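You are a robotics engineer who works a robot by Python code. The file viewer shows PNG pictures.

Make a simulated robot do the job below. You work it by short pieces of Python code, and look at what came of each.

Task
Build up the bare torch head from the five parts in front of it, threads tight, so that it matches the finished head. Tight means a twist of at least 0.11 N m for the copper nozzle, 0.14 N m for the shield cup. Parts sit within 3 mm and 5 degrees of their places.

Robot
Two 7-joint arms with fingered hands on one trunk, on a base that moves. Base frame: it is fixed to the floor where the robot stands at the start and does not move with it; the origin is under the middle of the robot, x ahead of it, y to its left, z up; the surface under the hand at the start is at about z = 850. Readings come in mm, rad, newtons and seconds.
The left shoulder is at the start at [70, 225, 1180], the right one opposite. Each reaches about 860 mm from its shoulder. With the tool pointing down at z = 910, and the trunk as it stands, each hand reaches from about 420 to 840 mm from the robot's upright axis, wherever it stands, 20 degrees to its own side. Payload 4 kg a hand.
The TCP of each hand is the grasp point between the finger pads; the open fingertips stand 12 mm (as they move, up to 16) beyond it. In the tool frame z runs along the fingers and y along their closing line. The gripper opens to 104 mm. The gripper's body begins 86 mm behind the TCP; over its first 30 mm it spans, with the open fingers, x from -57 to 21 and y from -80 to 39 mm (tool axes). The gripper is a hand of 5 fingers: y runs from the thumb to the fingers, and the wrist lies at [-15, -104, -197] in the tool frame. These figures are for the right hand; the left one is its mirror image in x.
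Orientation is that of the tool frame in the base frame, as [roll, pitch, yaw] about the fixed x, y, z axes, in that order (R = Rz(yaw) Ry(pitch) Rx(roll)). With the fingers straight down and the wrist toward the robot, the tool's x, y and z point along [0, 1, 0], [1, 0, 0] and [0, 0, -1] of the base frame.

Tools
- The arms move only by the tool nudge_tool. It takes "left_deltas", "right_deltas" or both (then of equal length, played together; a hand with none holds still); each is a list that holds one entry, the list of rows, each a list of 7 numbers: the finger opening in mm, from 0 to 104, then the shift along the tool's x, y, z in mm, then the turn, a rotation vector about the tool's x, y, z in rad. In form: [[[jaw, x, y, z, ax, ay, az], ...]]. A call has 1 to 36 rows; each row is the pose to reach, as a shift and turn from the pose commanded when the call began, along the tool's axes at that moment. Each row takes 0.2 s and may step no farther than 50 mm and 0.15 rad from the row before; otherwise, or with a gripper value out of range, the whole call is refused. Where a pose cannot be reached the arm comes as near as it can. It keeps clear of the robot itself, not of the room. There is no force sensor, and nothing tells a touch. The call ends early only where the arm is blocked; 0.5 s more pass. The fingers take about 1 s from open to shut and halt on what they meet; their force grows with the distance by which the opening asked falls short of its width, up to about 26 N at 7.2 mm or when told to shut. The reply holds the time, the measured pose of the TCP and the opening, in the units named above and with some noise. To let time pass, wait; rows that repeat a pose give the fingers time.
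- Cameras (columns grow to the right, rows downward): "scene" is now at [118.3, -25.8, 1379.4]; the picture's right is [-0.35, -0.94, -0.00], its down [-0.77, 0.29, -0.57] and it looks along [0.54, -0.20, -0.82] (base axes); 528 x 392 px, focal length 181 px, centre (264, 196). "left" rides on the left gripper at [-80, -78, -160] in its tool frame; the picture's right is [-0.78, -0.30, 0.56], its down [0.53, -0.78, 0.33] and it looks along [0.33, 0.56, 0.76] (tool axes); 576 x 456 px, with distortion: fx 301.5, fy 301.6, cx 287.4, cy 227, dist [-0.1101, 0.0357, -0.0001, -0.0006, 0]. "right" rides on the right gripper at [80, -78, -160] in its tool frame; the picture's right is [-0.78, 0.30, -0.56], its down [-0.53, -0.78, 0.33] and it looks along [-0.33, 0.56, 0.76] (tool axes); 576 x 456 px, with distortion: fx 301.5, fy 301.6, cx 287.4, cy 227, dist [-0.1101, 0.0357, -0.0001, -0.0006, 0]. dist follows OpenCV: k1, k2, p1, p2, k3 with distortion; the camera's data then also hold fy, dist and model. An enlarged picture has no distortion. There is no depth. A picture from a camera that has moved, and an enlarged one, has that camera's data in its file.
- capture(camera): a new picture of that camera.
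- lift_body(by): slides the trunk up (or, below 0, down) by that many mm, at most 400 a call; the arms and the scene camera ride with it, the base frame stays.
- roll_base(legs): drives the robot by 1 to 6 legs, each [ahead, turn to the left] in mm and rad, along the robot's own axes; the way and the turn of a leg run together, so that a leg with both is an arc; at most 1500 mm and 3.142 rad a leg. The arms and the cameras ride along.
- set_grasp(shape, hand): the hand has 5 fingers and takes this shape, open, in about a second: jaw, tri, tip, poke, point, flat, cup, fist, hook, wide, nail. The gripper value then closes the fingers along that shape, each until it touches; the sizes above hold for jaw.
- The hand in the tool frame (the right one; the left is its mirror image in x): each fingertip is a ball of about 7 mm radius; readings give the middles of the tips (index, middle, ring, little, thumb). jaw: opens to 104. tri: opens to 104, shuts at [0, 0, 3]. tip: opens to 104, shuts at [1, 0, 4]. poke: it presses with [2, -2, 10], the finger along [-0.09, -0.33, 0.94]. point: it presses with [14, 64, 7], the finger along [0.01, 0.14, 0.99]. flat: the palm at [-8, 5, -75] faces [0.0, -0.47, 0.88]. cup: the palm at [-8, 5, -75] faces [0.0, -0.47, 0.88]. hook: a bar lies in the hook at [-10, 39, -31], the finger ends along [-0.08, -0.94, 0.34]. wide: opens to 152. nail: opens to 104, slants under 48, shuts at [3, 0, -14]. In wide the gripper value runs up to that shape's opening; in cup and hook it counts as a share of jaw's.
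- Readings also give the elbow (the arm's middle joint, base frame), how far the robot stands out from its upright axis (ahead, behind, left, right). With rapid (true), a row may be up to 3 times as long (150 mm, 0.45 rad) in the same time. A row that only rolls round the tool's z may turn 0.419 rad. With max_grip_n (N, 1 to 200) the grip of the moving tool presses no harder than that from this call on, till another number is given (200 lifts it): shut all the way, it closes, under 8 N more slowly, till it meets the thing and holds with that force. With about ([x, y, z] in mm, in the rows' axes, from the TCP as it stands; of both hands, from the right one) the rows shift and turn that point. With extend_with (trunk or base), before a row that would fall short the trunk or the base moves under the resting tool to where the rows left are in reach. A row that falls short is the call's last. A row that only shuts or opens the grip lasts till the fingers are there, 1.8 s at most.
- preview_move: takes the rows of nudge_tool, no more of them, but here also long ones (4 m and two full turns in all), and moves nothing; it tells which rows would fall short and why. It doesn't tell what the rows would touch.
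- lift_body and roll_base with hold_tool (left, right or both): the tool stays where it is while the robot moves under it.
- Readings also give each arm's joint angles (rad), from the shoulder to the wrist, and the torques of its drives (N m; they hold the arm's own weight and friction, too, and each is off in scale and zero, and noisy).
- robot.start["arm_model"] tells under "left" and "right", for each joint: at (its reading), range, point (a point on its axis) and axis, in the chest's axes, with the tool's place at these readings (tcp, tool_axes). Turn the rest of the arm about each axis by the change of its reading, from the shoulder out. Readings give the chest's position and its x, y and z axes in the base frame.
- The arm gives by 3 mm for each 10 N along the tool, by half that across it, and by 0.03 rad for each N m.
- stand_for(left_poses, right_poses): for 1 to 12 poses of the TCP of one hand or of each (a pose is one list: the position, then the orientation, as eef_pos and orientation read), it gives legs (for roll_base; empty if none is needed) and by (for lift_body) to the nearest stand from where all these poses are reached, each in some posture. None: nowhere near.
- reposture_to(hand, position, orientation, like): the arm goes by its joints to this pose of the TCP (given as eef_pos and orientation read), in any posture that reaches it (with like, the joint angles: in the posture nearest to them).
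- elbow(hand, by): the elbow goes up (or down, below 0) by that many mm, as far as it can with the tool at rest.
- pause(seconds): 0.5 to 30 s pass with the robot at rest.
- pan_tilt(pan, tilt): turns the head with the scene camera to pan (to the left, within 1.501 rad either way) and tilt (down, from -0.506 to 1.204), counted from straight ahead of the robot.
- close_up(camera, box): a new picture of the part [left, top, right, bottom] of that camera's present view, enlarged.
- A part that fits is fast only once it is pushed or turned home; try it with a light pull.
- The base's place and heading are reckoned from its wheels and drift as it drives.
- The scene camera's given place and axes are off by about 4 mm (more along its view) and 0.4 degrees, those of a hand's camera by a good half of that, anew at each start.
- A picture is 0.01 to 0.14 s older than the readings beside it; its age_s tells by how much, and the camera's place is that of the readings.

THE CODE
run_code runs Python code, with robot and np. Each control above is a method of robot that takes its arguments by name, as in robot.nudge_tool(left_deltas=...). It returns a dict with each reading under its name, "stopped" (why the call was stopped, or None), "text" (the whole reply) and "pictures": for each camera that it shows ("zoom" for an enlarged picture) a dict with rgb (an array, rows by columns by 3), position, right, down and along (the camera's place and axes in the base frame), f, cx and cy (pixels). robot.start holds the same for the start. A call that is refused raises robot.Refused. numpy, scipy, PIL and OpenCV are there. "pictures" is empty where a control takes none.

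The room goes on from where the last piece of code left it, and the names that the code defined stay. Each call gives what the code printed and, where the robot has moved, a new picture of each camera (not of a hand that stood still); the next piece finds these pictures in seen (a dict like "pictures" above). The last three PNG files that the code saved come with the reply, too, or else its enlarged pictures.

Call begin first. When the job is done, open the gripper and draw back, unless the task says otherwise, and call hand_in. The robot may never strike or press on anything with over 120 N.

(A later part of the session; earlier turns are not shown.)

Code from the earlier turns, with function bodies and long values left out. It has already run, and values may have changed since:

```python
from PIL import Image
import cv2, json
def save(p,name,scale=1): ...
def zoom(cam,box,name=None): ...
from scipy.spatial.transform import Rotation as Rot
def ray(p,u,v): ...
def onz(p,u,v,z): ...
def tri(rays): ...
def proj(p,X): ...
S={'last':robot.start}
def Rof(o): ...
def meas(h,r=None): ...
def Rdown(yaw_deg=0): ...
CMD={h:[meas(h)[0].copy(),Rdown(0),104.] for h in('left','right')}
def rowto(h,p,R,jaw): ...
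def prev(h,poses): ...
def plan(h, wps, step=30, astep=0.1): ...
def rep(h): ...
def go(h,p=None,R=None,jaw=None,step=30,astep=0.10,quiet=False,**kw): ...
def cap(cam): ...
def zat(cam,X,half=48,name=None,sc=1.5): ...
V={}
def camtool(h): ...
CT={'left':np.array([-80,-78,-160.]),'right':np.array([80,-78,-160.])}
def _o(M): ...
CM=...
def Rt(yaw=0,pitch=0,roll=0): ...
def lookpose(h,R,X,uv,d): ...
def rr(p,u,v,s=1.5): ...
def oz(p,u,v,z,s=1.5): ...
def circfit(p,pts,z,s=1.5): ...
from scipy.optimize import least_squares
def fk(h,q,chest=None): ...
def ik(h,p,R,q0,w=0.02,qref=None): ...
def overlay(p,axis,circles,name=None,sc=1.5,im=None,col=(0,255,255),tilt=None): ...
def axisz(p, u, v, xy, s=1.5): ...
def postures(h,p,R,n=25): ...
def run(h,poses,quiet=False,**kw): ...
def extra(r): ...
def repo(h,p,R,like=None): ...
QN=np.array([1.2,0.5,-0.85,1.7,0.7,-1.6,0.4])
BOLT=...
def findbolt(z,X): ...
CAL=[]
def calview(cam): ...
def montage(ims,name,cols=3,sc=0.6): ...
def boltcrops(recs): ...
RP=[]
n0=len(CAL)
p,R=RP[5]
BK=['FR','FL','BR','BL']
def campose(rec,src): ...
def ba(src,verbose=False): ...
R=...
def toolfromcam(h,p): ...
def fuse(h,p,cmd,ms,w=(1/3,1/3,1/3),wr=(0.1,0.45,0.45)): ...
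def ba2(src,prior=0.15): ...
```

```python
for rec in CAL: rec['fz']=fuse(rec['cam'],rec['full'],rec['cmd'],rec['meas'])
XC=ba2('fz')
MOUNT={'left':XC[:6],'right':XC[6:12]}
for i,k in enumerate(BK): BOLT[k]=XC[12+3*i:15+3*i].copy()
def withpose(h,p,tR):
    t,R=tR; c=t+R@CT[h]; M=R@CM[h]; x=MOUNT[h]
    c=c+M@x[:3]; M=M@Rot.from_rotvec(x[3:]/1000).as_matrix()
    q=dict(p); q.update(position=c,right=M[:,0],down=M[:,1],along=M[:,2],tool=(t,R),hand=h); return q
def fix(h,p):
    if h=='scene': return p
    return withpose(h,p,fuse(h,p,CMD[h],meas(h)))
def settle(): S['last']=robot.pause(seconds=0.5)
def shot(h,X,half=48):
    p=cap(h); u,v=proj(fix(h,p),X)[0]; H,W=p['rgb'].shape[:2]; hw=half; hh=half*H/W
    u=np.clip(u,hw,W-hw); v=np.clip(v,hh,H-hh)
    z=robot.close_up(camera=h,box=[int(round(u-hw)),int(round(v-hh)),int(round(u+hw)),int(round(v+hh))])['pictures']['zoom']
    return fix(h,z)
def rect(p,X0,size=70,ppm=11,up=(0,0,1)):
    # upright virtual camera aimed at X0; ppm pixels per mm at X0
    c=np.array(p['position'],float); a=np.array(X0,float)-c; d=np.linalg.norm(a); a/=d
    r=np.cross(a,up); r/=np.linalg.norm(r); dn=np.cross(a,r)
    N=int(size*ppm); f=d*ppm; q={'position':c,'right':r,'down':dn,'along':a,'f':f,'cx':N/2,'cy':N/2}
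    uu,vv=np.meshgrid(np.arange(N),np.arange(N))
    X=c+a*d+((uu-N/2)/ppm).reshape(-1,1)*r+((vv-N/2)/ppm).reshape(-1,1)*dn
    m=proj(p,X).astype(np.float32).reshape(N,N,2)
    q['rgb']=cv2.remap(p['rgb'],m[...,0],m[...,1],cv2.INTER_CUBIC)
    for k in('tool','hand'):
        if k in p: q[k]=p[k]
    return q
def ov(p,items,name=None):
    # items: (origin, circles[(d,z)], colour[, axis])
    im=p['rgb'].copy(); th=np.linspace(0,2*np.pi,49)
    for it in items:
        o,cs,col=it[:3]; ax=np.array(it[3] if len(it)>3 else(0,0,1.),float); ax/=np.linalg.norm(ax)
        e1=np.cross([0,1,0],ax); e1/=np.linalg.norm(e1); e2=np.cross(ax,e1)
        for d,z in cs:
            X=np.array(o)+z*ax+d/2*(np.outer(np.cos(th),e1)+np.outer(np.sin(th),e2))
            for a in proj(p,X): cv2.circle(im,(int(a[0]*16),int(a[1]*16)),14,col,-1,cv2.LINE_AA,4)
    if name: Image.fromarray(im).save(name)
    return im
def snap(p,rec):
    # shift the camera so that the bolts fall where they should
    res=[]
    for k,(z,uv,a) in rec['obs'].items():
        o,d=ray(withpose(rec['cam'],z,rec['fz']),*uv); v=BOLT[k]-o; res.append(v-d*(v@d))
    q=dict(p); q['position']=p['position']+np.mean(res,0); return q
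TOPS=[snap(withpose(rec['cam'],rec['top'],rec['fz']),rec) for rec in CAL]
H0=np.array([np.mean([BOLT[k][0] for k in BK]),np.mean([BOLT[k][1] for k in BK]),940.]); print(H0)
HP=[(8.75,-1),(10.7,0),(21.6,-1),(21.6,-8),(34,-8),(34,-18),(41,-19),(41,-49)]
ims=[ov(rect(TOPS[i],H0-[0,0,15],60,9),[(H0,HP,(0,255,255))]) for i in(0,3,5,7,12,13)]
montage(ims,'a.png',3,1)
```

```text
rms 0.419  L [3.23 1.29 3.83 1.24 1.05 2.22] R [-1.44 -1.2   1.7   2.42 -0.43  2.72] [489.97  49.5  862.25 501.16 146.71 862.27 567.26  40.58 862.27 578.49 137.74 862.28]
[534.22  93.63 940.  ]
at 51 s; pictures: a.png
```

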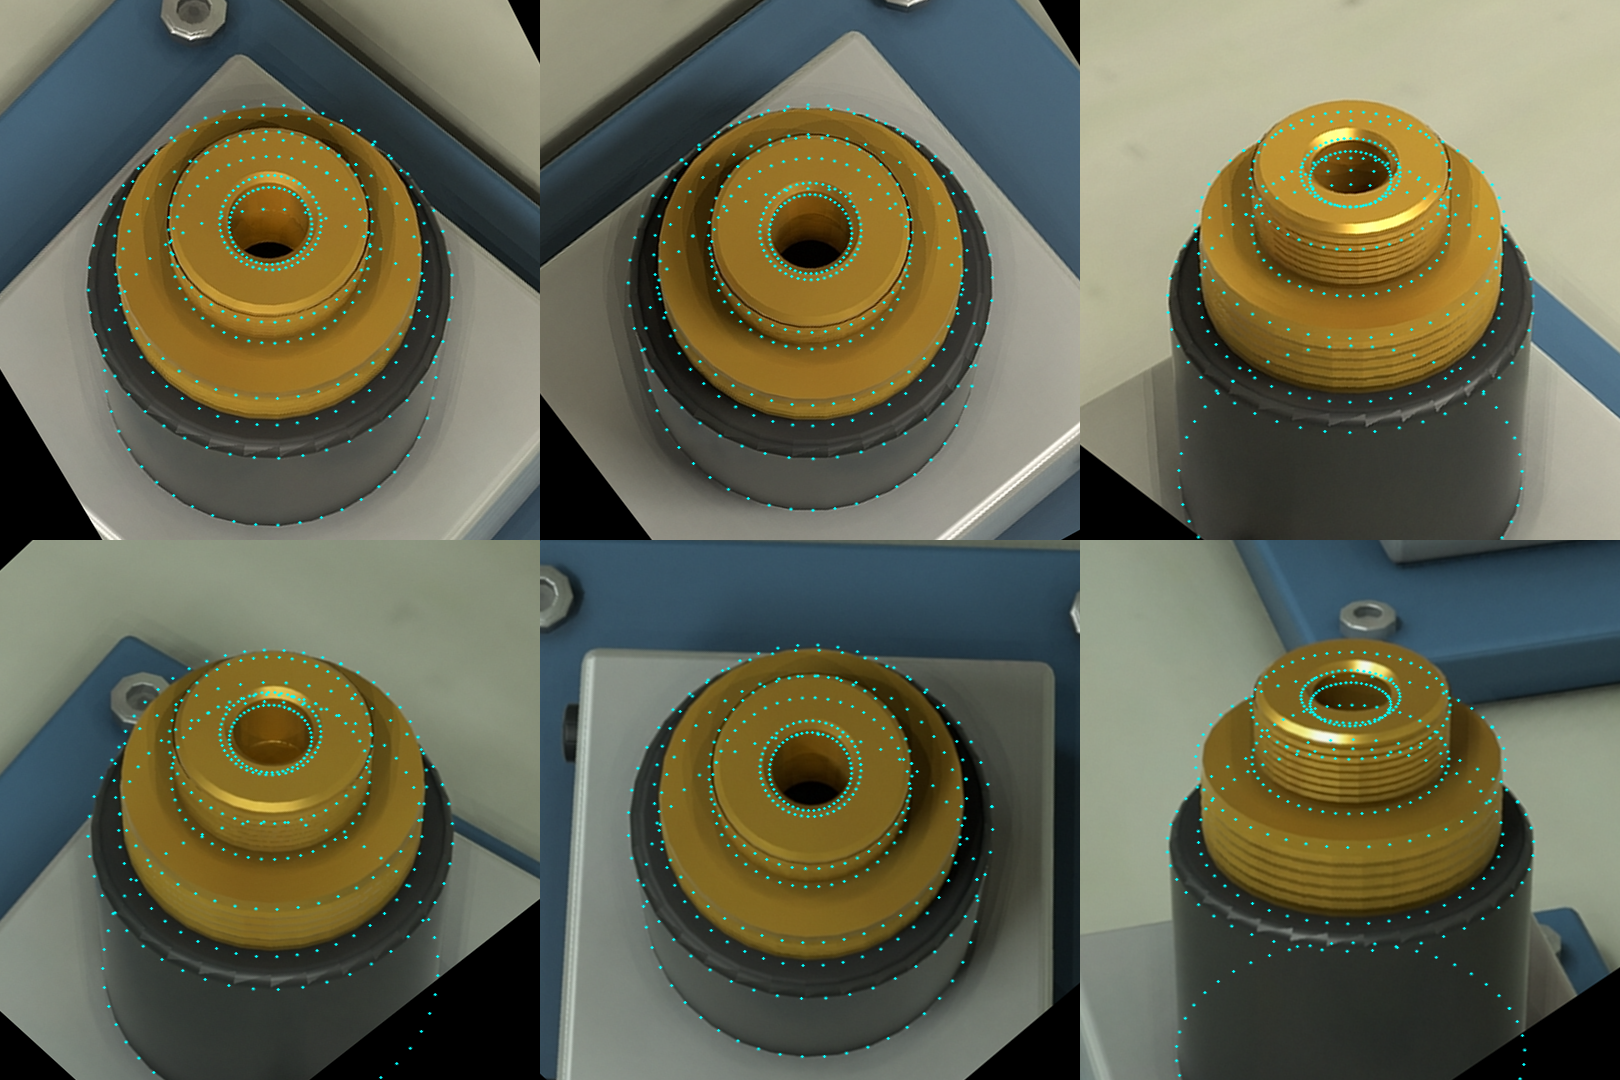

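```python
H0[2]=941.5
HP=[(8.75,-1),(10.7,0),(21.6,-1),(21.6,-8),(33.6,-8),(33.6,-18.5),(41,-19.3),(41,-50.5)]
EL=np.array([378,38,885.])
for yaw,pit,uv,d in[(90,30,(150,200),300),(100,35,(170,200),300),(110,35,(200,200),300),(80,35,(110,200),300)]:
    R=Rt(yaw,pit); p,cam,dn=lookpose('right',R,EL,uv,d); q,e,m=ik('right',p,R,S['last']['right_joint angles'])
    print(yaw,pit,p,cam,dn,q,round(e,2),round(m,2),fk('right',q)[2][[3,5]])
def shape(h,s):
    r=robot.set_grasp(shape=s,hand=h); S['last']=r; CMD[h][2]=104.; print(s,r[h+'_opening'],r[h+'_fingertips'],extra(r))
for s in('tip','tri','nail'):
    shape('left',s)
    for j in(48,28,12,4):
        go('left',jaw=j,quiet=True); settle(); print(j,S['last']['left_opening'],S['last']['left_fingertips'])
        if j==12: V['sh'+s]=(shot('left',CMD['left'][0],70),shot('right',CMD['left'][0]+[0,0,20],48))
montage([V['sh'+s][k]['rgb'] for k in(0,1) for s in('tip','tri','nail')],'a.png',3,0.9)
```

```text
90 30 [476.83 -63.79 951.2 ] [ 396.83 -211.34 1050.76] [-0.06  0.83 -0.55] [ 0.74  0.74 -0.77  1.76  1.95 -1.06 -1.01] 0.0 0.75 [[ 250.47 -438.29 1007.66]
 [ 491.86 -252.85 1069.78]]
100 35 [481.1  -57.61 933.94] [ 429.34 -224.8  1020.27] [-0.17  0.88 -0.45] [ 0.73  0.62 -0.74  1.56  2.06 -1.26 -1.25] 0.0 0.75 [[ 265.31 -405.51  987.99]
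 [ 530.39 -250.66 1035.59]]
110 35 [477.48 -51.45 920.2 ] [ 455.55 -225.09 1006.53] [-0.26  0.88 -0.41] [ 0.79  0.53 -0.77  1.4   2.09 -1.44 -1.37] 0.0 0.57 [[ 287.27 -378.77  988.26]
 [ 559.55 -233.01 1021.85]]
80 35 [483.86 -78.07 955.93] [ 378.05 -217.48 1042.26] [-0.    0.85 -0.52] [ 0.61  0.82 -0.69  1.85  1.94 -0.88 -0.97] 0.0 0.66 [[ 217.91 -457.22 1001.44]
 [ 464.16 -276.34 1057.58]]
tip 93.5 [[-1.0, 56.9, 2.7], [10.0, -3.9, -44.5], [25.4, -7.6, -50.9], [34.7, -9.2, -55.3], [-0.7, -58.1, 1.8]] []
48 45.9 [[-0.4, 31.2, 4.1], [8.1, -4.0, -47.5], [24.6, -7.2, -55.1], [36.3, -8.2, -61.4], [-0.3, -32.4, 3.6]]
28 26.1 [[-0.2, 20.0, 4.1], [8.7, -3.8, -47.2], [24.6, -7.2, -55.1], [36.3, -8.2, -61.4], [-0.2, -21.5, 3.3]]
12 12.9 [[-0.9, 13.7, 4.5], [9.4, -3.6, -46.2], [25.3, -7.0, -55.3], [36.3, -8.2, -61.4], [0.0, -15.0, 3.0]]
4 3.2 [[-1.1, 9.2, 4.3], [9.1, -2.7, -46.9], [24.9, -6.0, -56.5], [36.7, -8.6, -62.0], [0.2, -10.3, 3.4]]
tri 95.8 [[-7.7, 53.3, 4.5], [8.9, 54.2, 4.8], [24.9, -6.8, -54.8], [36.7, -8.6, -62.0], [0.8, -57.9, 1.6]] []
48 47.3 [[-8.9, 30.3, 3.7], [9.4, 31.1, 2.7], [24.9, -6.8, -54.8], [36.2, -7.5, -61.3], [-0.4, -32.2, 3.6]]
28 28.0 [[-8.6, 20.8, 4.3], [9.0, 20.6, 4.6], [24.0, -6.8, -54.8], [36.0, -7.9, -62.2], [0.2, -22.0, 2.9]]
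12 10.6 [[-9.4, 13.1, 3.9], [8.7, 12.9, 4.4], [24.0, -6.8, -54.8], [36.0, -7.9, -62.2], [-1.0, -14.2, 3.4]]
4 3.5 [[-9.4, 8.9, 3.3], [9.3, 8.7, 3.7], [24.4, -6.1, -55.7], [36.2, -7.9, -62.5], [0.4, -10.5, 3.3]]
nail 99.5 [[-0.9, 57.7, 1.5], [8.9, -4.2, -45.3], [24.4, -6.1, -55.7], [36.2, -7.9, -62.5], [-0.6, -58.0, 1.6]] []
48 48.3 [[-1.5, 31.0, -13.9], [8.9, -3.6, -46.5], [24.4, -6.1, -55.7], [36.2, -7.9, -62.5], [-1.3, -32.4, -13.8]]
28 27.4 [[-2.0, 20.9, -12.7], [8.9, -3.6, -46.5], [25.1, -6.9, -55.6], [37.3, -7.9, -61.7], [-1.9, -21.6, -15.1]]
12 13.6 [[-2.2, 13.9, -14.3], [8.9, -3.6, -46.5], [25.1, -6.6, -54.6], [35.8, -7.7, -61.2], [-3.6, -14.1, -14.3]]
4 4.0 [[-4.0, 9.6, -13.6], [8.9, -3.6, -46.5], [24.6, -6.4, -56.7], [36.6, -9.1, -62.0], [-3.2, -9.5, -15.1]]
at 77 s; pictures: scene, left, a.png
```

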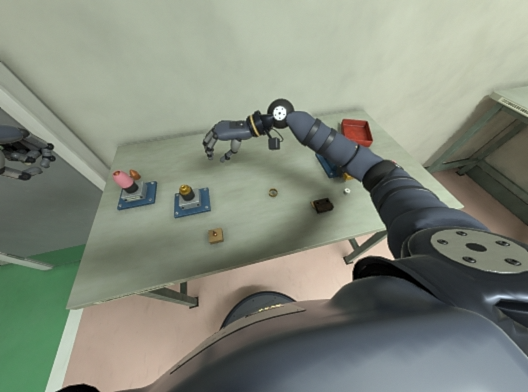

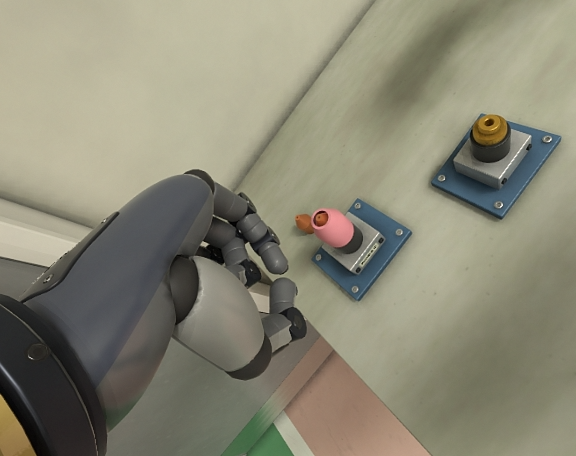

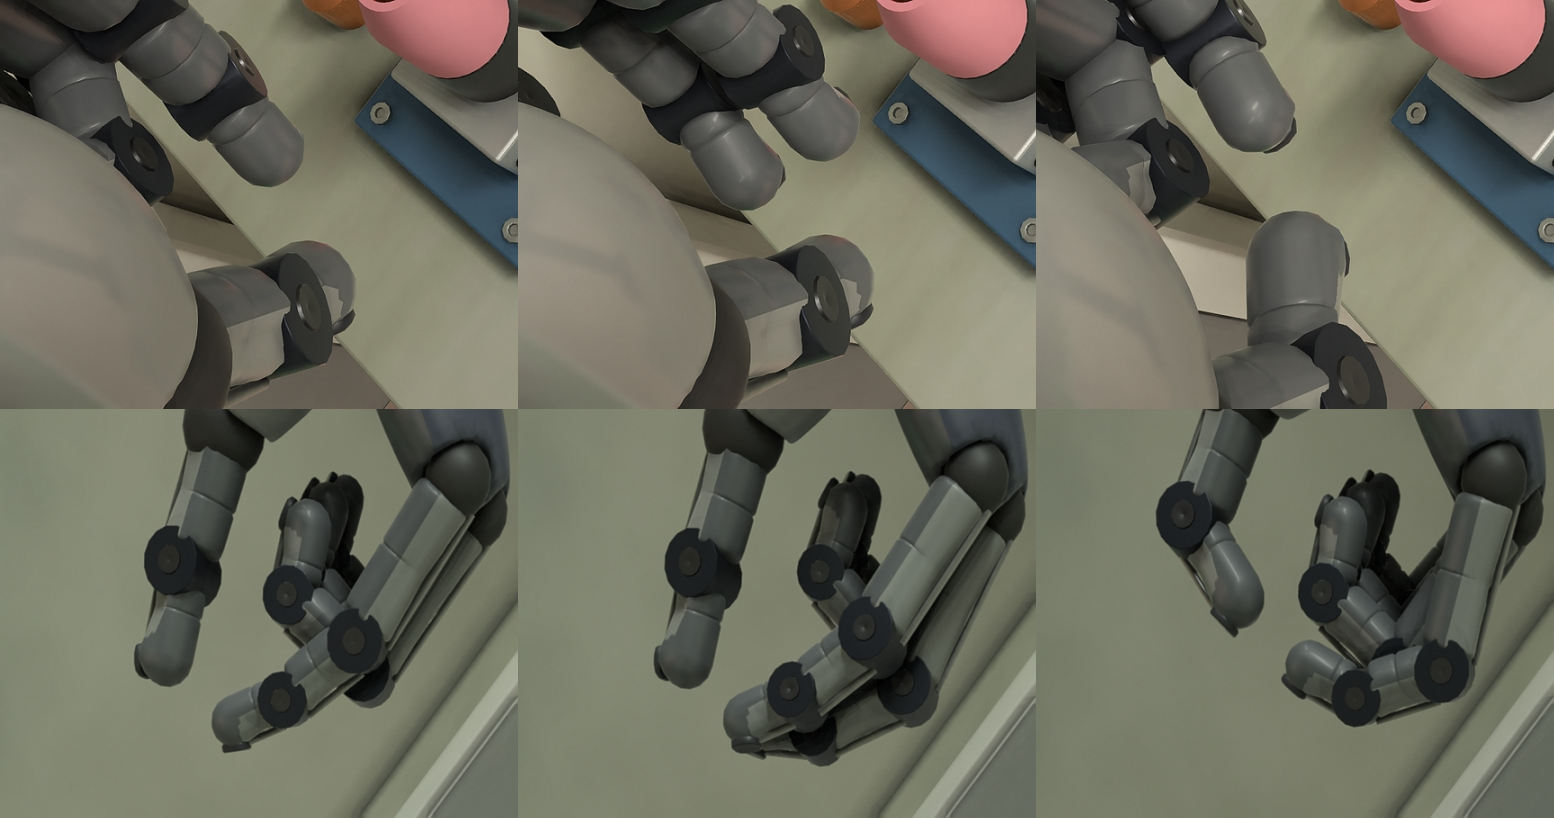

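```python
shape('left','tip'); go('left',jaw=40)
R=Rt(100,35); p,cam,dn=lookpose('right',R,EL,(170,200),300)
go('right',[500,-70,1000],R); go('right',p,R)
print(prev('left',[([378,38,1000],Rt(-30,0)),([378,38,885],Rt(-30,0))]))
print(ik('left',np.array([378,38,885.]),Rt(-30,0),QN),ik('left',np.array([378,38,960.]),Rt(-30,0),QN),ik('left',np.array([378,38,960.]),Rt(-45,0),QN))
go('left',[420,150,1060],Rt(-40,0))
go('left',[385,60,980],Rt(-40,0)); settle()
a=shot('left',EL); b=shot('right',EL)
V['e1']=(a,b)
montage([rect(a,EL,70,11)['rgb'],rect(b,EL,70,11)['rgb']],'a.png',2,1)
```

```text
tip 100.8 [[0.0, 57.0, 2.9], [8.9, -3.6, -46.5], [24.6, -6.4, -56.7], [36.6, -9.1, -62.0], [-1.6, -58.6, 2.4]] []
left t 79.0 pos [ 537.6  329.4 1099.1] err [-2.4 -0.6 -0.9] rot err(mrad, base) [ 0.57 -1.01  3.8 ] open 37.1
right t 80.5 pos [ 500.5  -70.9 1001.1] err [ 0.5 -0.9  1.1] rot err(mrad, base) [-0.39 -5.14 -2.94] open 18.3
right t 81.5 pos [480.7 -59.5 934.9] err [-0.4  -1.89  0.96] rot err(mrad, base) [-1.73 -3.34 -4.94] open 18.3
every row is in reach
left fingertips at the last pose, as now bent (base frame): [[400.0, 24.0, 881.0], [377.0, 47.0, 932.0], [383.0, 62.0, 940.0], [387.0, 72.0, 947.0], [352.0, 51.0, 882.0]]
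(array([ 0.65,  0.56, -1.08,  2.38,  0.43, -1.6 ,  0.83]), np.float64(2.9908535652715223e-05), np.float64(0.13736783534007824)) (array([ 0.82,  0.48, -0.97,  2.44,  0.65, -1.8 ,  0.88]), np.float64(2.4335393567261585e-05), np.float64(0.07471189718904059)) (array([ 0.84,  0.57, -0.94,  2.41,  0.83, -1.61,  0.64]), np.float64(1.7733586191537332e-05), np.float64(0.10704898473986724))
left t 83.5 pos [ 416.2  149.1 1060.1] err [-3.8 -0.9  0.1] rot err(mrad, base) [ 0.38 -1.1  -0.66] open 40.4
left t 84.9 pos [380.6  60.2 981.6] err [-4.4  0.2  1.6] rot err(mrad, base) [-0.38  1.1  -0.66] open 40.4
at 85 s; pictures: scene, right, left, a.png
```

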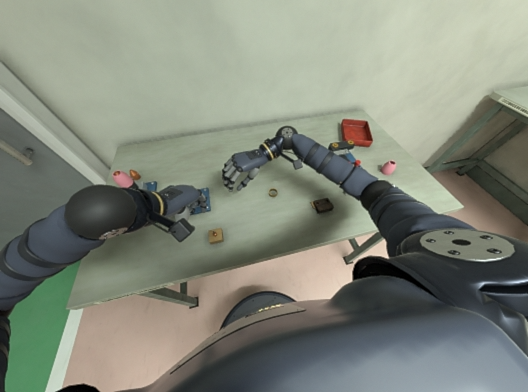

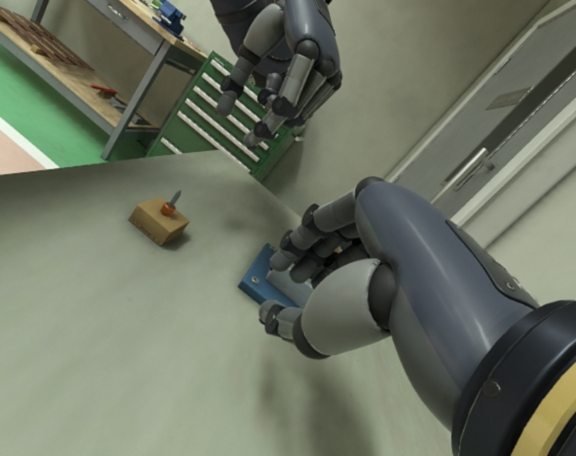

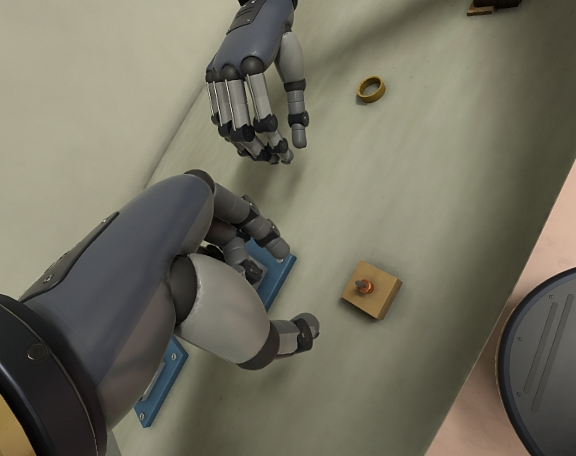

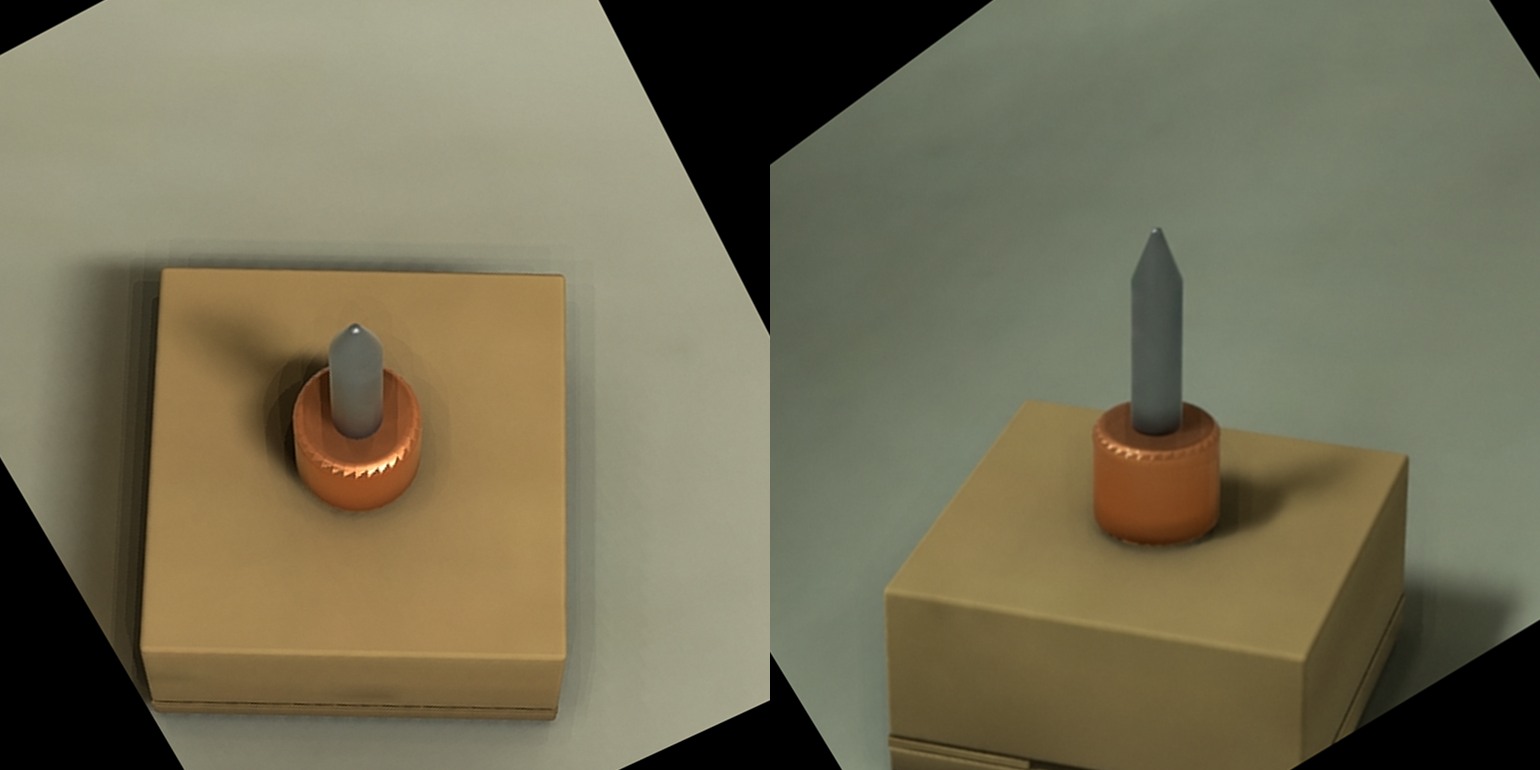

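```python
def srcs(h):
    p=cap(h); tc,Rc=toolfromcam(h,p); t,R=CMD[h][:2]; m=meas(h); f=fk(h,S['last'][h+'_joint angles'],np.array([0,0,1180.]))
    rv=lambda A:1000*Rot.from_matrix(A@R.T).as_rotvec()
    print(h,'cam',tc-t,rv(Rc),'meas',m[0]-t,rv(m[1]),'fk',f[0]-t,rv(f[1]),'chest',S['last']['chest position'])
srcs('left');srcs('right')
for rec in CAL:
    f=fk(rec['cam'],rec['q'],np.array([0,0,1180.])); print(rec['cam'],f[0]-rec['cmd'][0],f[0]-rec['fz'][0],rec['chest'])
print(S['last']['text'])
ra,rb=rect(a,EL,70,11),rect(b,EL,70,11)
print(tri([ray(ra,356,327),ray(rb,1158-770,229)]))
```

```text
left cam [-3.57 -1.48  0.75] [-0.15 -4.07 -0.  ] meas [-4.1  0.2  1.9] [-0.26 -1.86 -2.67] fk [-3.88  1.   -3.53] [-0.   -1.18 -0.92] chest [-1.0, 0.2, 1184.7]
right cam [ 0.52 -1.07  0.72] [-1.17 -3.46 -5.17] meas [-0.3  -2.09  1.36] [-1.9  -2.36 -3.94] fk [ 0.57 -1.59 -3.58] [-3.1  -5.   -5.55] chest [-1.0, 0.2, 1184.7]
left [-2.18 -2.03 -0.79] [-1.21 -0.99 -1.09] [   0.4    0.2 1182. ]
left [-1.95 -1.61 -0.9 ] [-0.89 -0.38 -1.01] [   0.3    0.4 1182. ]
left [-1.86 -0.69 -1.59] [-1.34 -0.17 -2.07] [   0.1    0.4 1182.6]
left [-1.38 -0.44 -4.22] [-0.36  0.24 -3.94] [   0.3   -0.3 1184.4]
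left [-2.76 -0.47 -5.61] [-1.01  0.54 -5.08] [   0.3   -0.1 1184.4]
left [-1.   -0.4  -3.96] [-0.16  0.62 -3.8 ] [   0.4   -0.1 1184.4]
left [-1.74 -0.71 -4.92] [-0.83  0.21 -4.04] [   0.6   -0.2 1184.4]
right [-0.05  0.05 -2.26] [-0.03  0.2  -3.22] [   0.2   -0.2 1184.2]
right [-0.95  0.38 -2.71] [-0.92  0.53 -3.5 ] [  -0.3    1.1 1184.3]
right [-0.02 -0.46 -0.96] [-0.37 -0.36 -1.02] [   0.9    1.6 1181.3]
right [ 0.06 -0.69 -0.98] [-0.02 -0.3  -1.23] [  -0.2    0.1 1181.8]
right [-1.02 -0.53 -1.85] [-1.   -0.09 -2.27] [  -0.2   -0.1 1181.3]
right [ 0.32 -0.31 -0.56] [ 0.37 -0.44 -0.95] [   0.2   -0.  1181.5]
right [-0.81 -0.15 -4.64] [-0.33  0.01 -4.84] [   0.4   -0.1 1184.4]
t: 85.4
left_eef_pos: [380.9, 60.2, 981.9]
left_orientation: [3.14, -0.001, 0.87]
left_opening: 40.4
left_shape: tip
left_fingertips: [[0.1, 26.6, 4.0], [9.7, -3.8, -47.4], [24.8, -6.5, -55.0], [35.7, -7.8, -61.9], [-0.4, -28.6, 2.9]]
left_joint angles: [0.993, 0.688, -1.0, 2.449, 0.918, -1.573, 0.785]
left_joint torques: [12.3, 2.92, 5.45, 1.18, -0.54, 0.64, 0.09]
left_elbow: [296.0, 422.4, 1048.5]
right_eef_pos: [480.8, -59.7, 935.3]
right_orientation: [2.533, 0.002, -2.971]
right_opening: 18.3
right_shape: jaw
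right_fingertips: [[6.5, 16.5, 3.9], [-11.4, 16.4, 3.1], [-27.2, 17.5, 0.0], [-41.7, 19.5, -11.2], [0.4, -18.3, 3.2]]
right_joint angles: [0.737, 0.632, -0.75, 1.56, 2.073, -1.244, -1.25]
right_joint torques: [13.1, 2.36, 5.67, 3.3, 1.14, 0.48, 0.01]
right_elbow: [264.1, -408.9, 991.9]
trunk travel left (down, up): [-680.0, 260.0]
robot x, y, heading: [1.7, 1.3, 0.001]
stands out: [583.0, 270.0, 498.0, 490.0]
chest position: [-1.0, 0.2, 1184.7]
chest axes: [[1.0, 0.0, -0.0002], [0.0, 1.0, 0.0001], [0.0002, -0.0001, 1.0]]
head pan, tilt: [-0.36, 0.962]
(array([377.67,  40.6 , 899.3 ]), [0.12720493096537996, 0.12720493096542118])
at 85 s; pictures: none, as the robot has not moved
```

```python
def fuse2(h,p,ms,q,chest):
    tc,Rc=toolfromcam(h,p); f=fk(h,q,np.array([0,0,chest[2]]))
    t=0.35*ms[0]+0.35*tc+0.3*(f[0]+FKB[h])
    rv=(Rot.from_matrix(ms[1]@Rc.T).as_rotvec()+Rot.from_matrix(f[1]@Rc.T).as_rotvec())/3
    return t,Rot.from_rotvec(rv).as_matrix()@Rc
FKB={}
for h in('left','right'):
    FKB[h]=np.mean([(toolfromcam(h,r['full'])[0]+r['meas'][0])/2-fk(h,r['q'],np.array([0,0,r['chest'][2]]))[0] for r in CAL if r['cam']==h],0)
print(FKB)
for rec in CAL: rec['fz']=fuse2(rec['cam'],rec['full'],rec['meas'],rec['q'],rec['chest'])
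XC=ba2('fz')
MOUNT={'left':XC[:6],'right':XC[6:12]}
for i,k in enumerate(BK): BOLT[k]=XC[12+3*i:15+3*i].copy()
H0=np.mean([BOLT[k] for k in BK],0)+[0,0,79.2]; print(H0)
def est(h,p=None):
    p=p or cap(h); L=S['last']; return fuse2(h,p,meas(h),L[h+'_joint angles'],L['chest position'])
def fix(h,p): return p if h=='scene' else withpose(h,p,est(h,p))
def sync(h,rot=False):
    settle(); t,R=est(h); print('sync',h,t-CMD[h][0],1000*Rot.from_matrix(R@CMD[h][1].T).as_rotvec()); CMD[h][0]=t
    if rot: CMD[h][1]=R
shape('left','tri'); go('left',jaw=30); sync('left')
a=shot('left',EL); b=shot('right',EL)
ra,rb=rect(a,EL,70,11),rect(b,EL,70,11)
E0=np.array([377.5,40.3,869.9])
EP=[(11.5,0.3),(11.5,9),(4.6,9.5),(4.6,24.5),(0.6,29.4)]
montage([ov(ra,[(E0,EP,(0,255,255))]),ov(rb,[(E0,EP,(0,255,255))])],'a.png',2,1)
```

```text
{'left': array([ 0.32, -0.47, -0.52]), 'right': array([ 0.32, -0.03, -0.04])}
rms 0.386  L [ 3.28  1.2   3.    2.42 -1.49  2.19] R [-1.02 -1.36  1.04  1.16 -0.23  3.58] [489.89  48.96 862.59 501.13 146.31 862.6  567.28  39.97 862.59 578.6  137.29 862.64]
[534.23  93.13 941.8 ]
tri 100.7 [[-8.1, 56.0, 4.5], [8.5, 53.5, 4.5], [24.8, -6.5, -55.0], [35.7, -7.8, -61.9], [-1.4, -59.1, 2.2]] []
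left t 88.1 pos [381.   60.3 981.9] err [-4.   0.3  1.9] rot err(mrad, base) [-0.26 -1.86 -2.67] open 31.1
sync left [-3.72 -0.22  1.12] [-0.15 -2.38 -1.17]
at 89 s; pictures: scene, left, a.png
```

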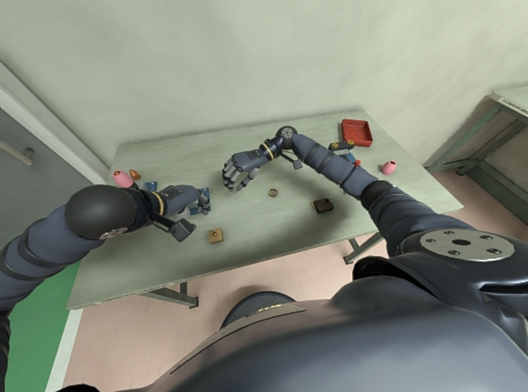

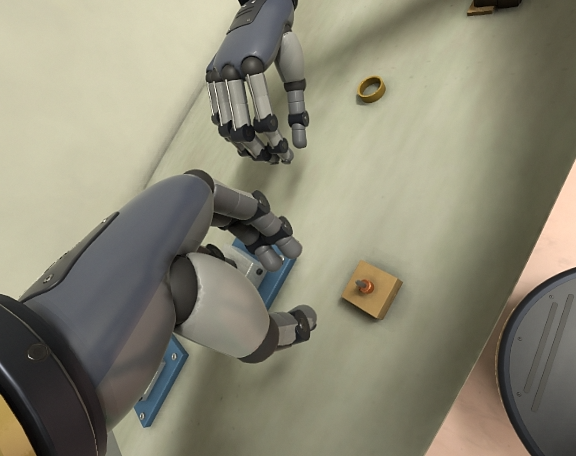

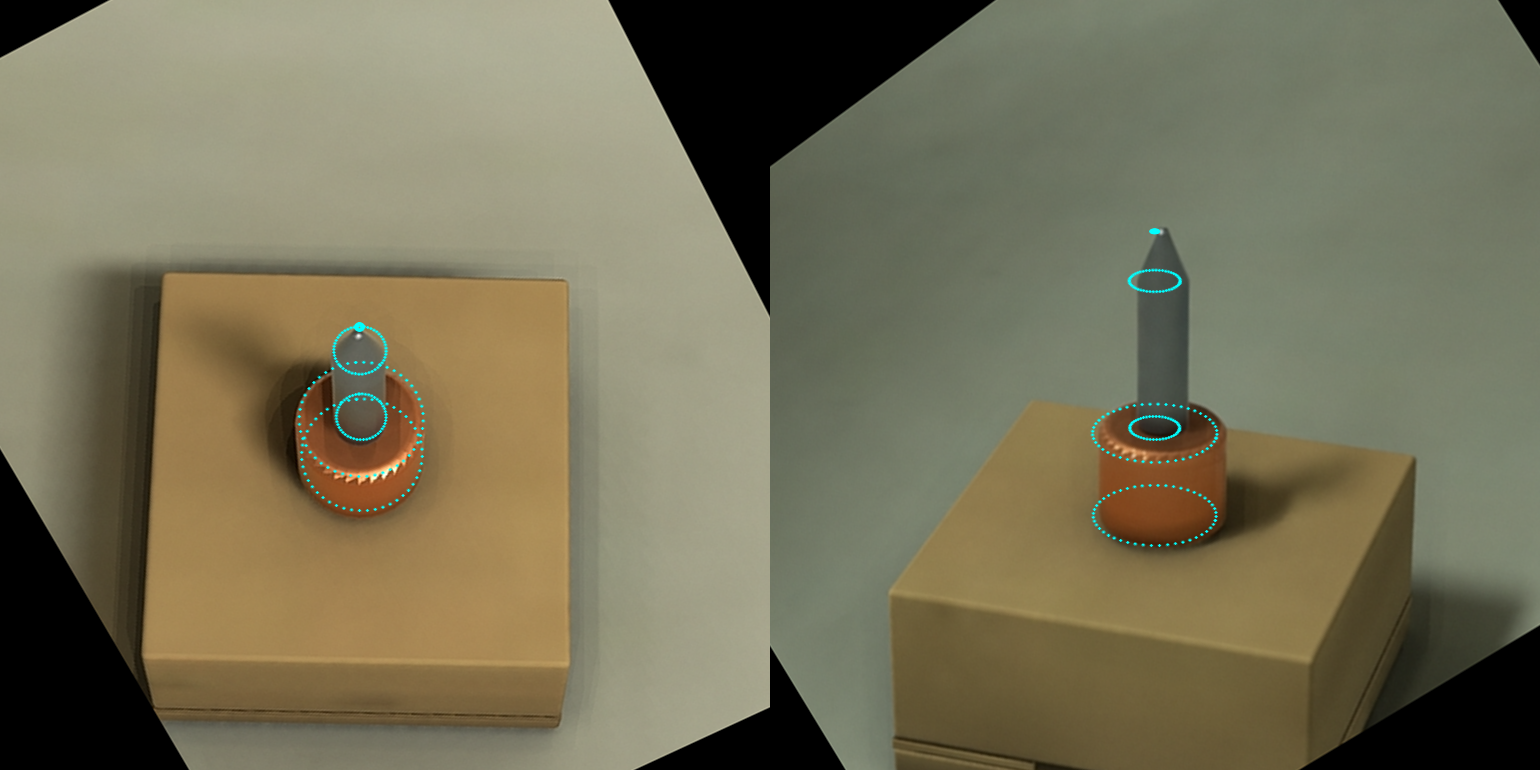

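```python
def tipsw(h,tR=None):
    t,R=tR or est(h); return [t+R@np.array(x) for x in S['last'][h+'_fingertips']]
def ovtips(im,p,h,idx=(0,1,4),tR=None,col=(255,255,0)):
    T=tipsw(h,tR)
    for i in idx:
        uv=proj(p,T[i])[0]; r=7.3*p['f']/np.linalg.norm(T[i]-p['position'])
        for th in np.linspace(0,2*np.pi,37): cv2.circle(im,(int((uv[0]+r*np.cos(th))*16),int((uv[1]+r*np.sin(th))*16)),14,col,-1,cv2.LINE_AA,4)
    return im
def two(X,items=(),size=70,ppm=11,name='a.png',tips=None,cams=('left','right'),half=48):
    out=[];ims=[]
    for c in cams:
        p=rect(shot(c,X,half),X,size,ppm); out.append(p); im=ov(p,items)
        if tips: im=ovtips(im,p,tips)
        ims.append(im)
    montage(ims,name,len(cams),1); return out
E0=np.array([377.7,40.4,869.9])
RE=Rt(-40,0)
g=E0+[0,0,10.8]-RE@np.array([0,1.1,0])
go('left',g+[0,0,45],RE); go('left',g+[0,0,8],RE,step=10); sync('left')
W=two(E0+[0,0,12],[(E0,EP,(0,255,255))],tips='left')
print(S['last']['left_fingertips'])
```

```text
left t 89.6 pos [375.8  41.4 924.5] err [-1.06  0.29 -1.2 ] rot err(mrad, base) [-0.26 -1.86 -2.67] open 30.2
left t 90.8 pos [378.6  41.  887.2] err [ 1.74 -0.11 -1.5 ] rot err(mrad, base) [-0.26 -1.86 -2.67] open 30.2
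sync left [ 2.05 -0.41 -1.69] [-0.02 -2.44 -1.85]
[[-9.2, 21.4, 4.4], [9.1, 21.4, 2.5], [24.8, -6.5, -55.0], [35.7, -7.8, -61.9], [-0.6, -23.7, 3.7]]
at 91 s; pictures: scene, left, a.png
```

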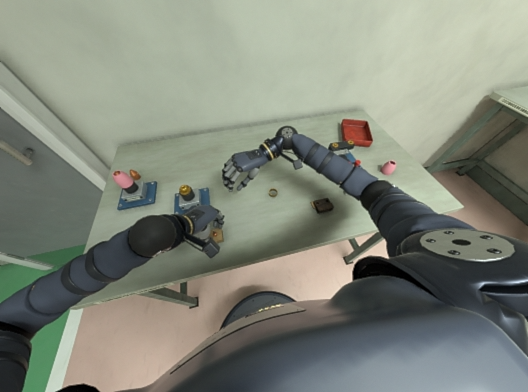

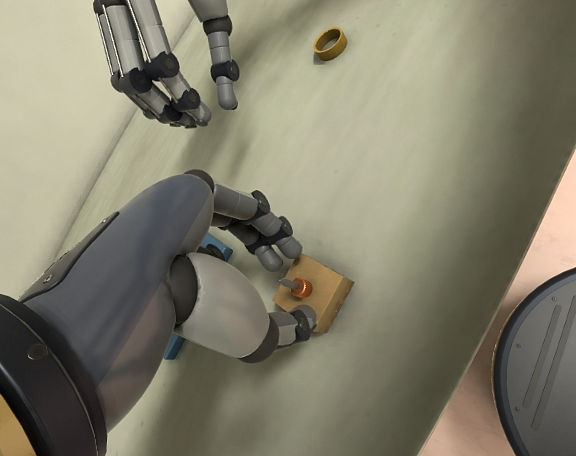

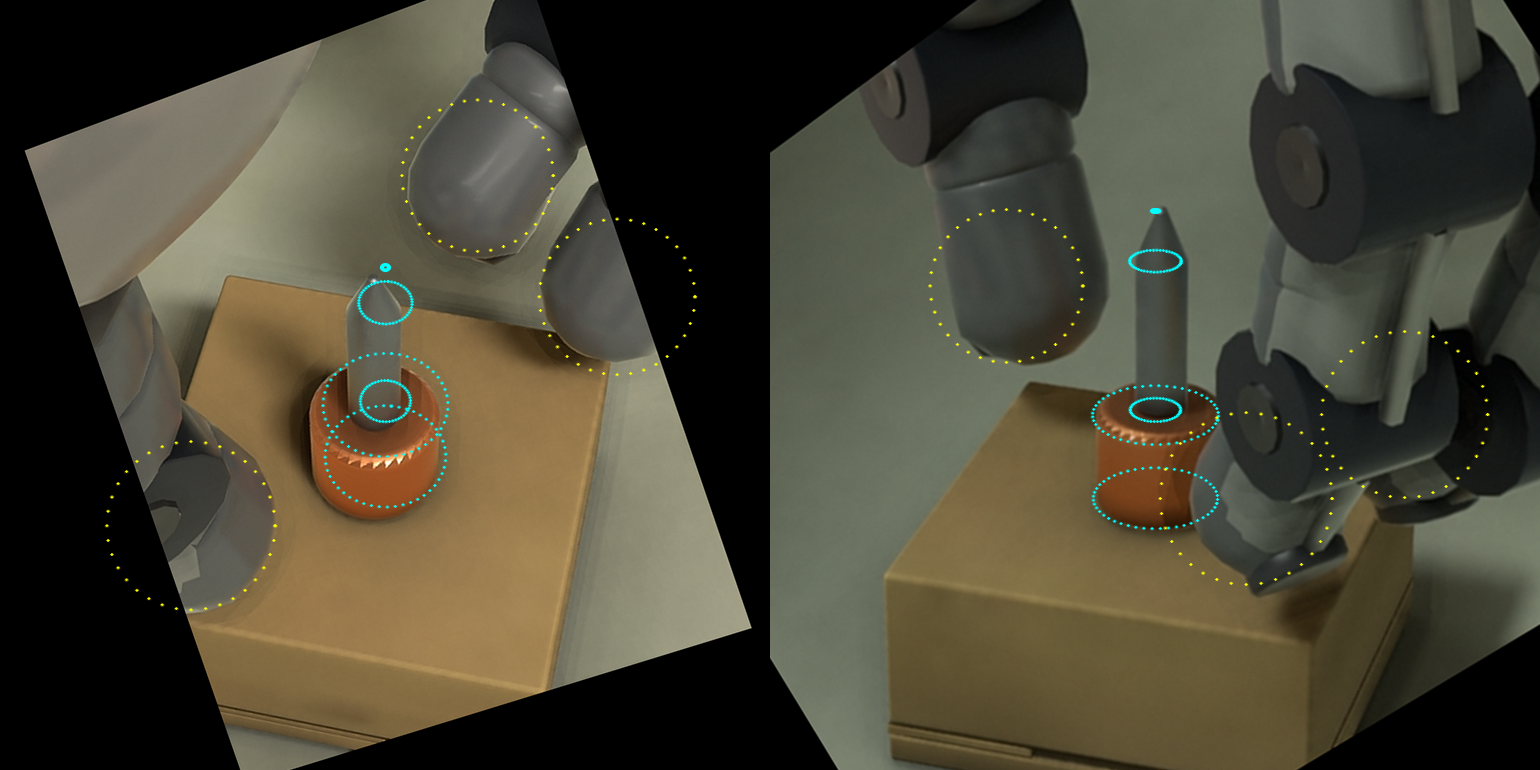

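```python
def rel(h,d,jaw=None,**kw): return go(h,CMD[h][0]+np.array(d,float),None,jaw,**kw)
rel('left',[-3.0,1.4,-5.0],jaw=22,step=3); settle(); print(est('left')[0],CMD['left'][0],S['last']['left_fingertips'])
W=two(E0+[0,0,10],[(E0,EP,(0,255,255))],tips='left')
```

```text
left t 92.1 pos [375.7  41.8 882.2] err [-0.21 -0.3   0.19] rot err(mrad, base) [-0.26 -1.86 -2.67] open 21.9
[375.67  41.4  882.92] [375.91  42.1  882.01] [[-9.3, 18.1, 4.2], [8.7, 18.3, 3.7], [24.8, -8.2, -55.1], [35.7, -7.8, -61.9], [0.3, -18.9, 3.0]]
at 93 s; pictures: scene, left, a.png
```

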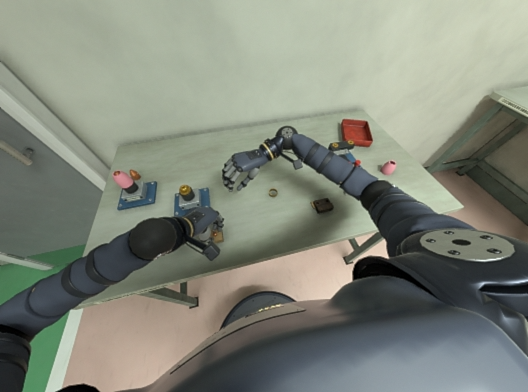

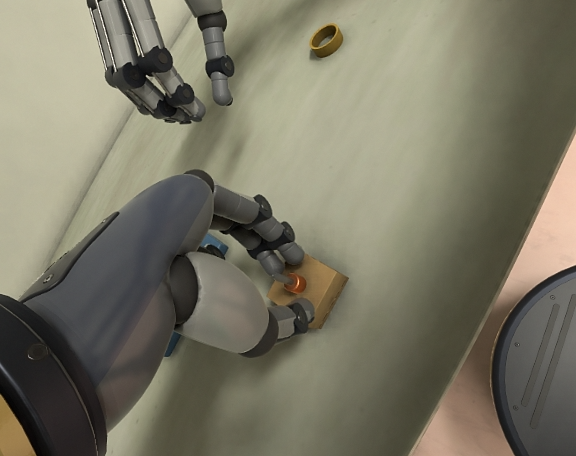

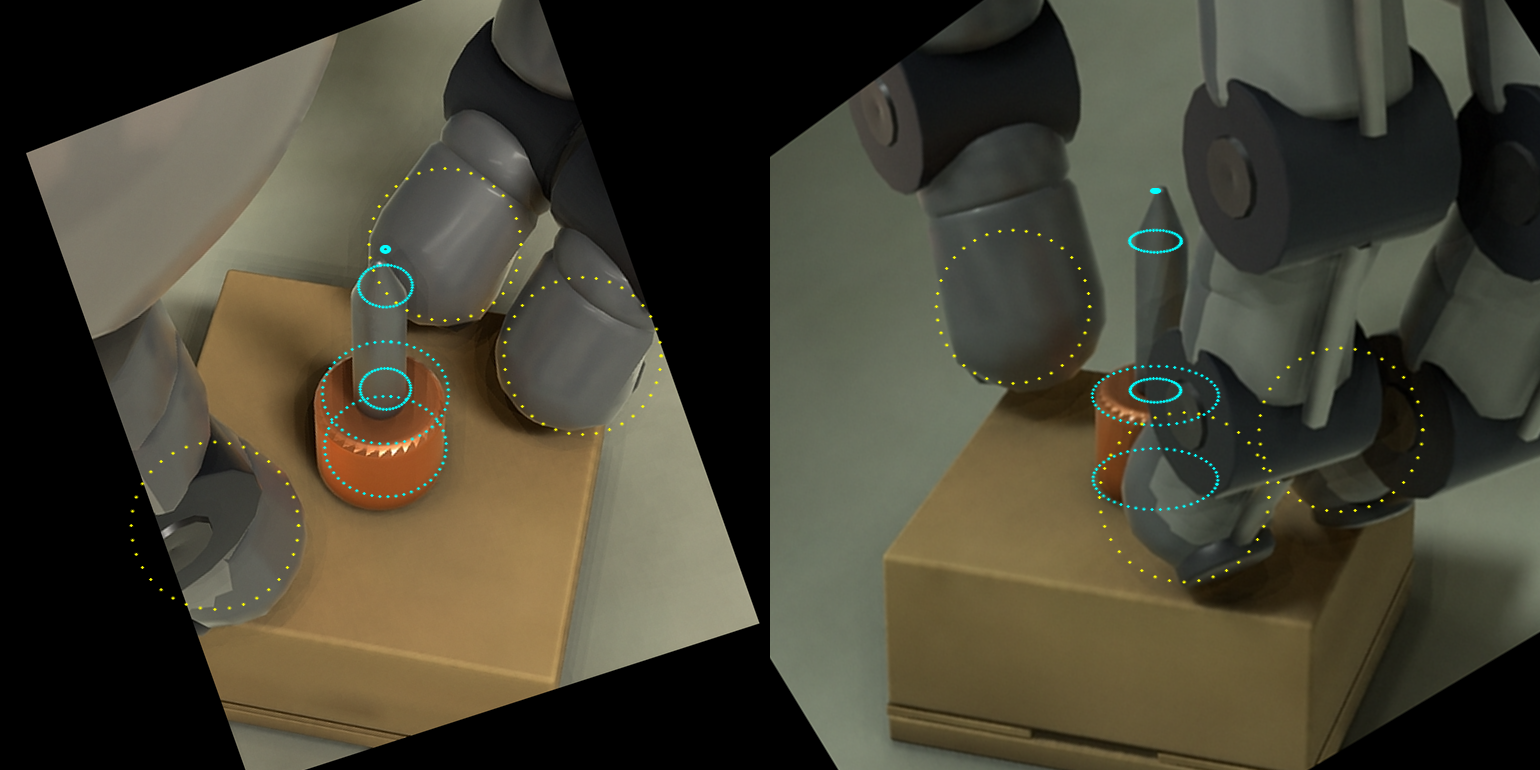

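```python
def grip(h,n,jaw=0):
    p,R,_=CMD[h]; run(h,[(p,R,jaw)],max_grip_n=n); settle(); print(S['last'][h+'_opening'],S['last'][h+'_fingertips'])
rel('left',[0,0,-1.8]); settle()
grip('left',7); print(est('left')[0])
W=two(E0+[0,0,10],[(E0,EP,(0,255,255))],tips='left')
```

```text
left t 93.1 pos [375.3  42.2 882.3] err [-0.61  0.1   2.09] rot err(mrad, base) [-0.26 -1.86 -2.67] open 21.8
left t 94.3 pos [375.4  42.  882.2] err [-0.51 -0.1   1.99] rot err(mrad, base) [-0.26 -1.86 -2.67] open 4.5
3.0 [[-8.8, 7.8, 3.9], [8.9, 8.2, 3.9], [25.5, -7.4, -56.6], [35.9, -8.7, -63.4], [-0.6, -10.7, 2.6]]
[375.62  41.93 881.46]
at 95 s; pictures: scene, left, a.png
```

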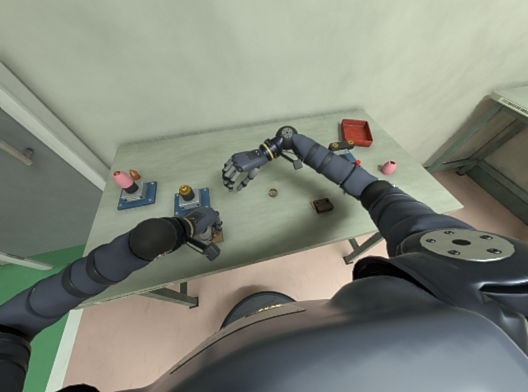

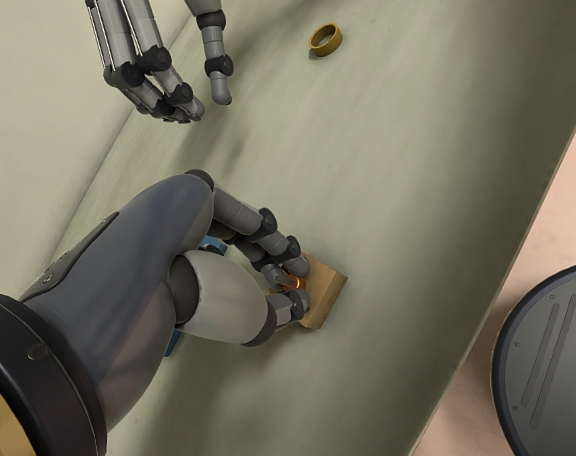

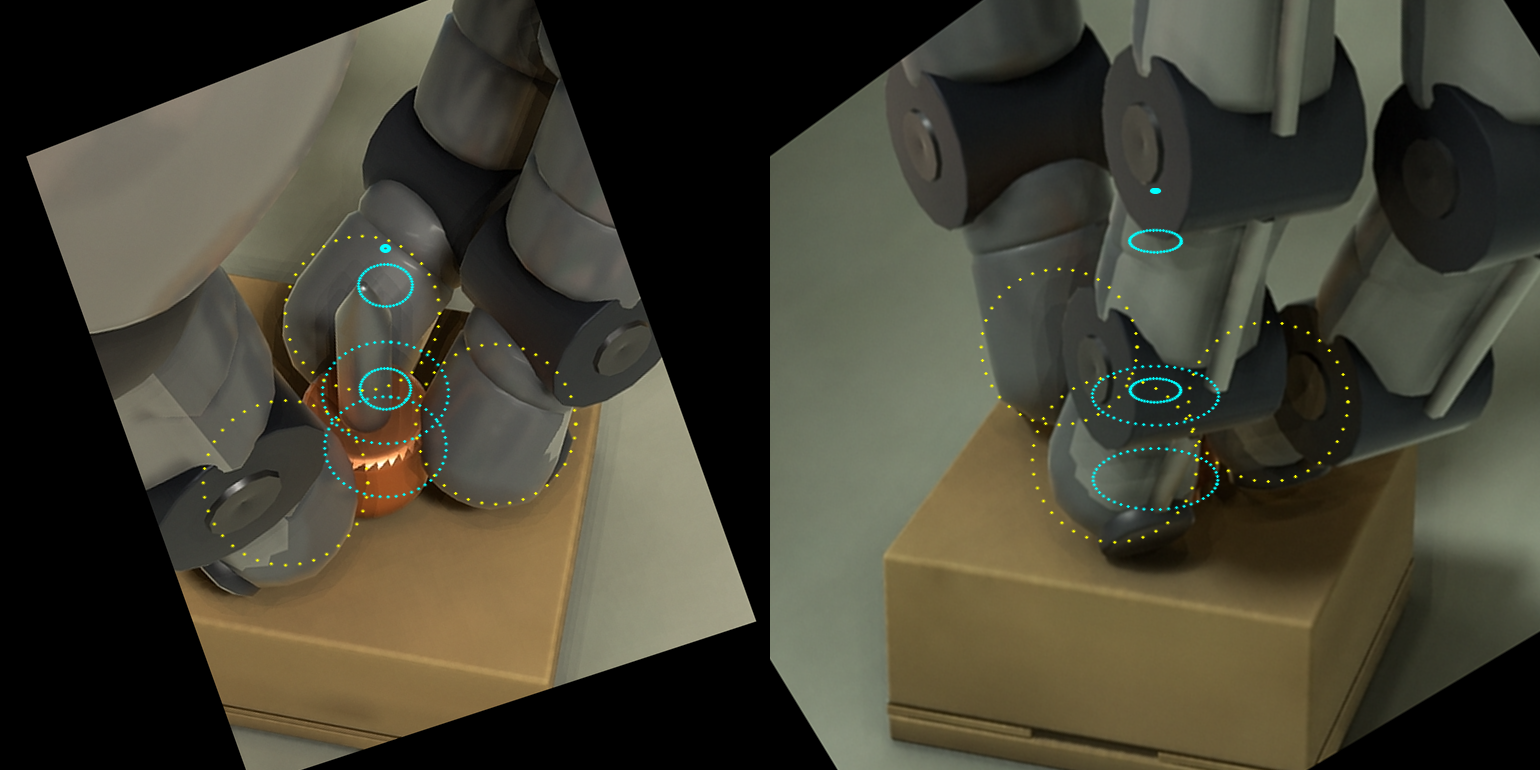

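```python
rel('left',[0,0,12],step=2); settle(); print(est('left')[0],S['last']['left_opening'])
W=two(E0+[0,0,12],[],size=70)
```

```text
left t 96.5 pos [376.1  41.8 892.8] err [ 0.19 -0.3   0.59] rot err(mrad, base) [-0.26 -1.86 -2.67] open 1.3
[375.11  41.7  892.81] 1.6
at 97 s; pictures: scene, left, a.png
```

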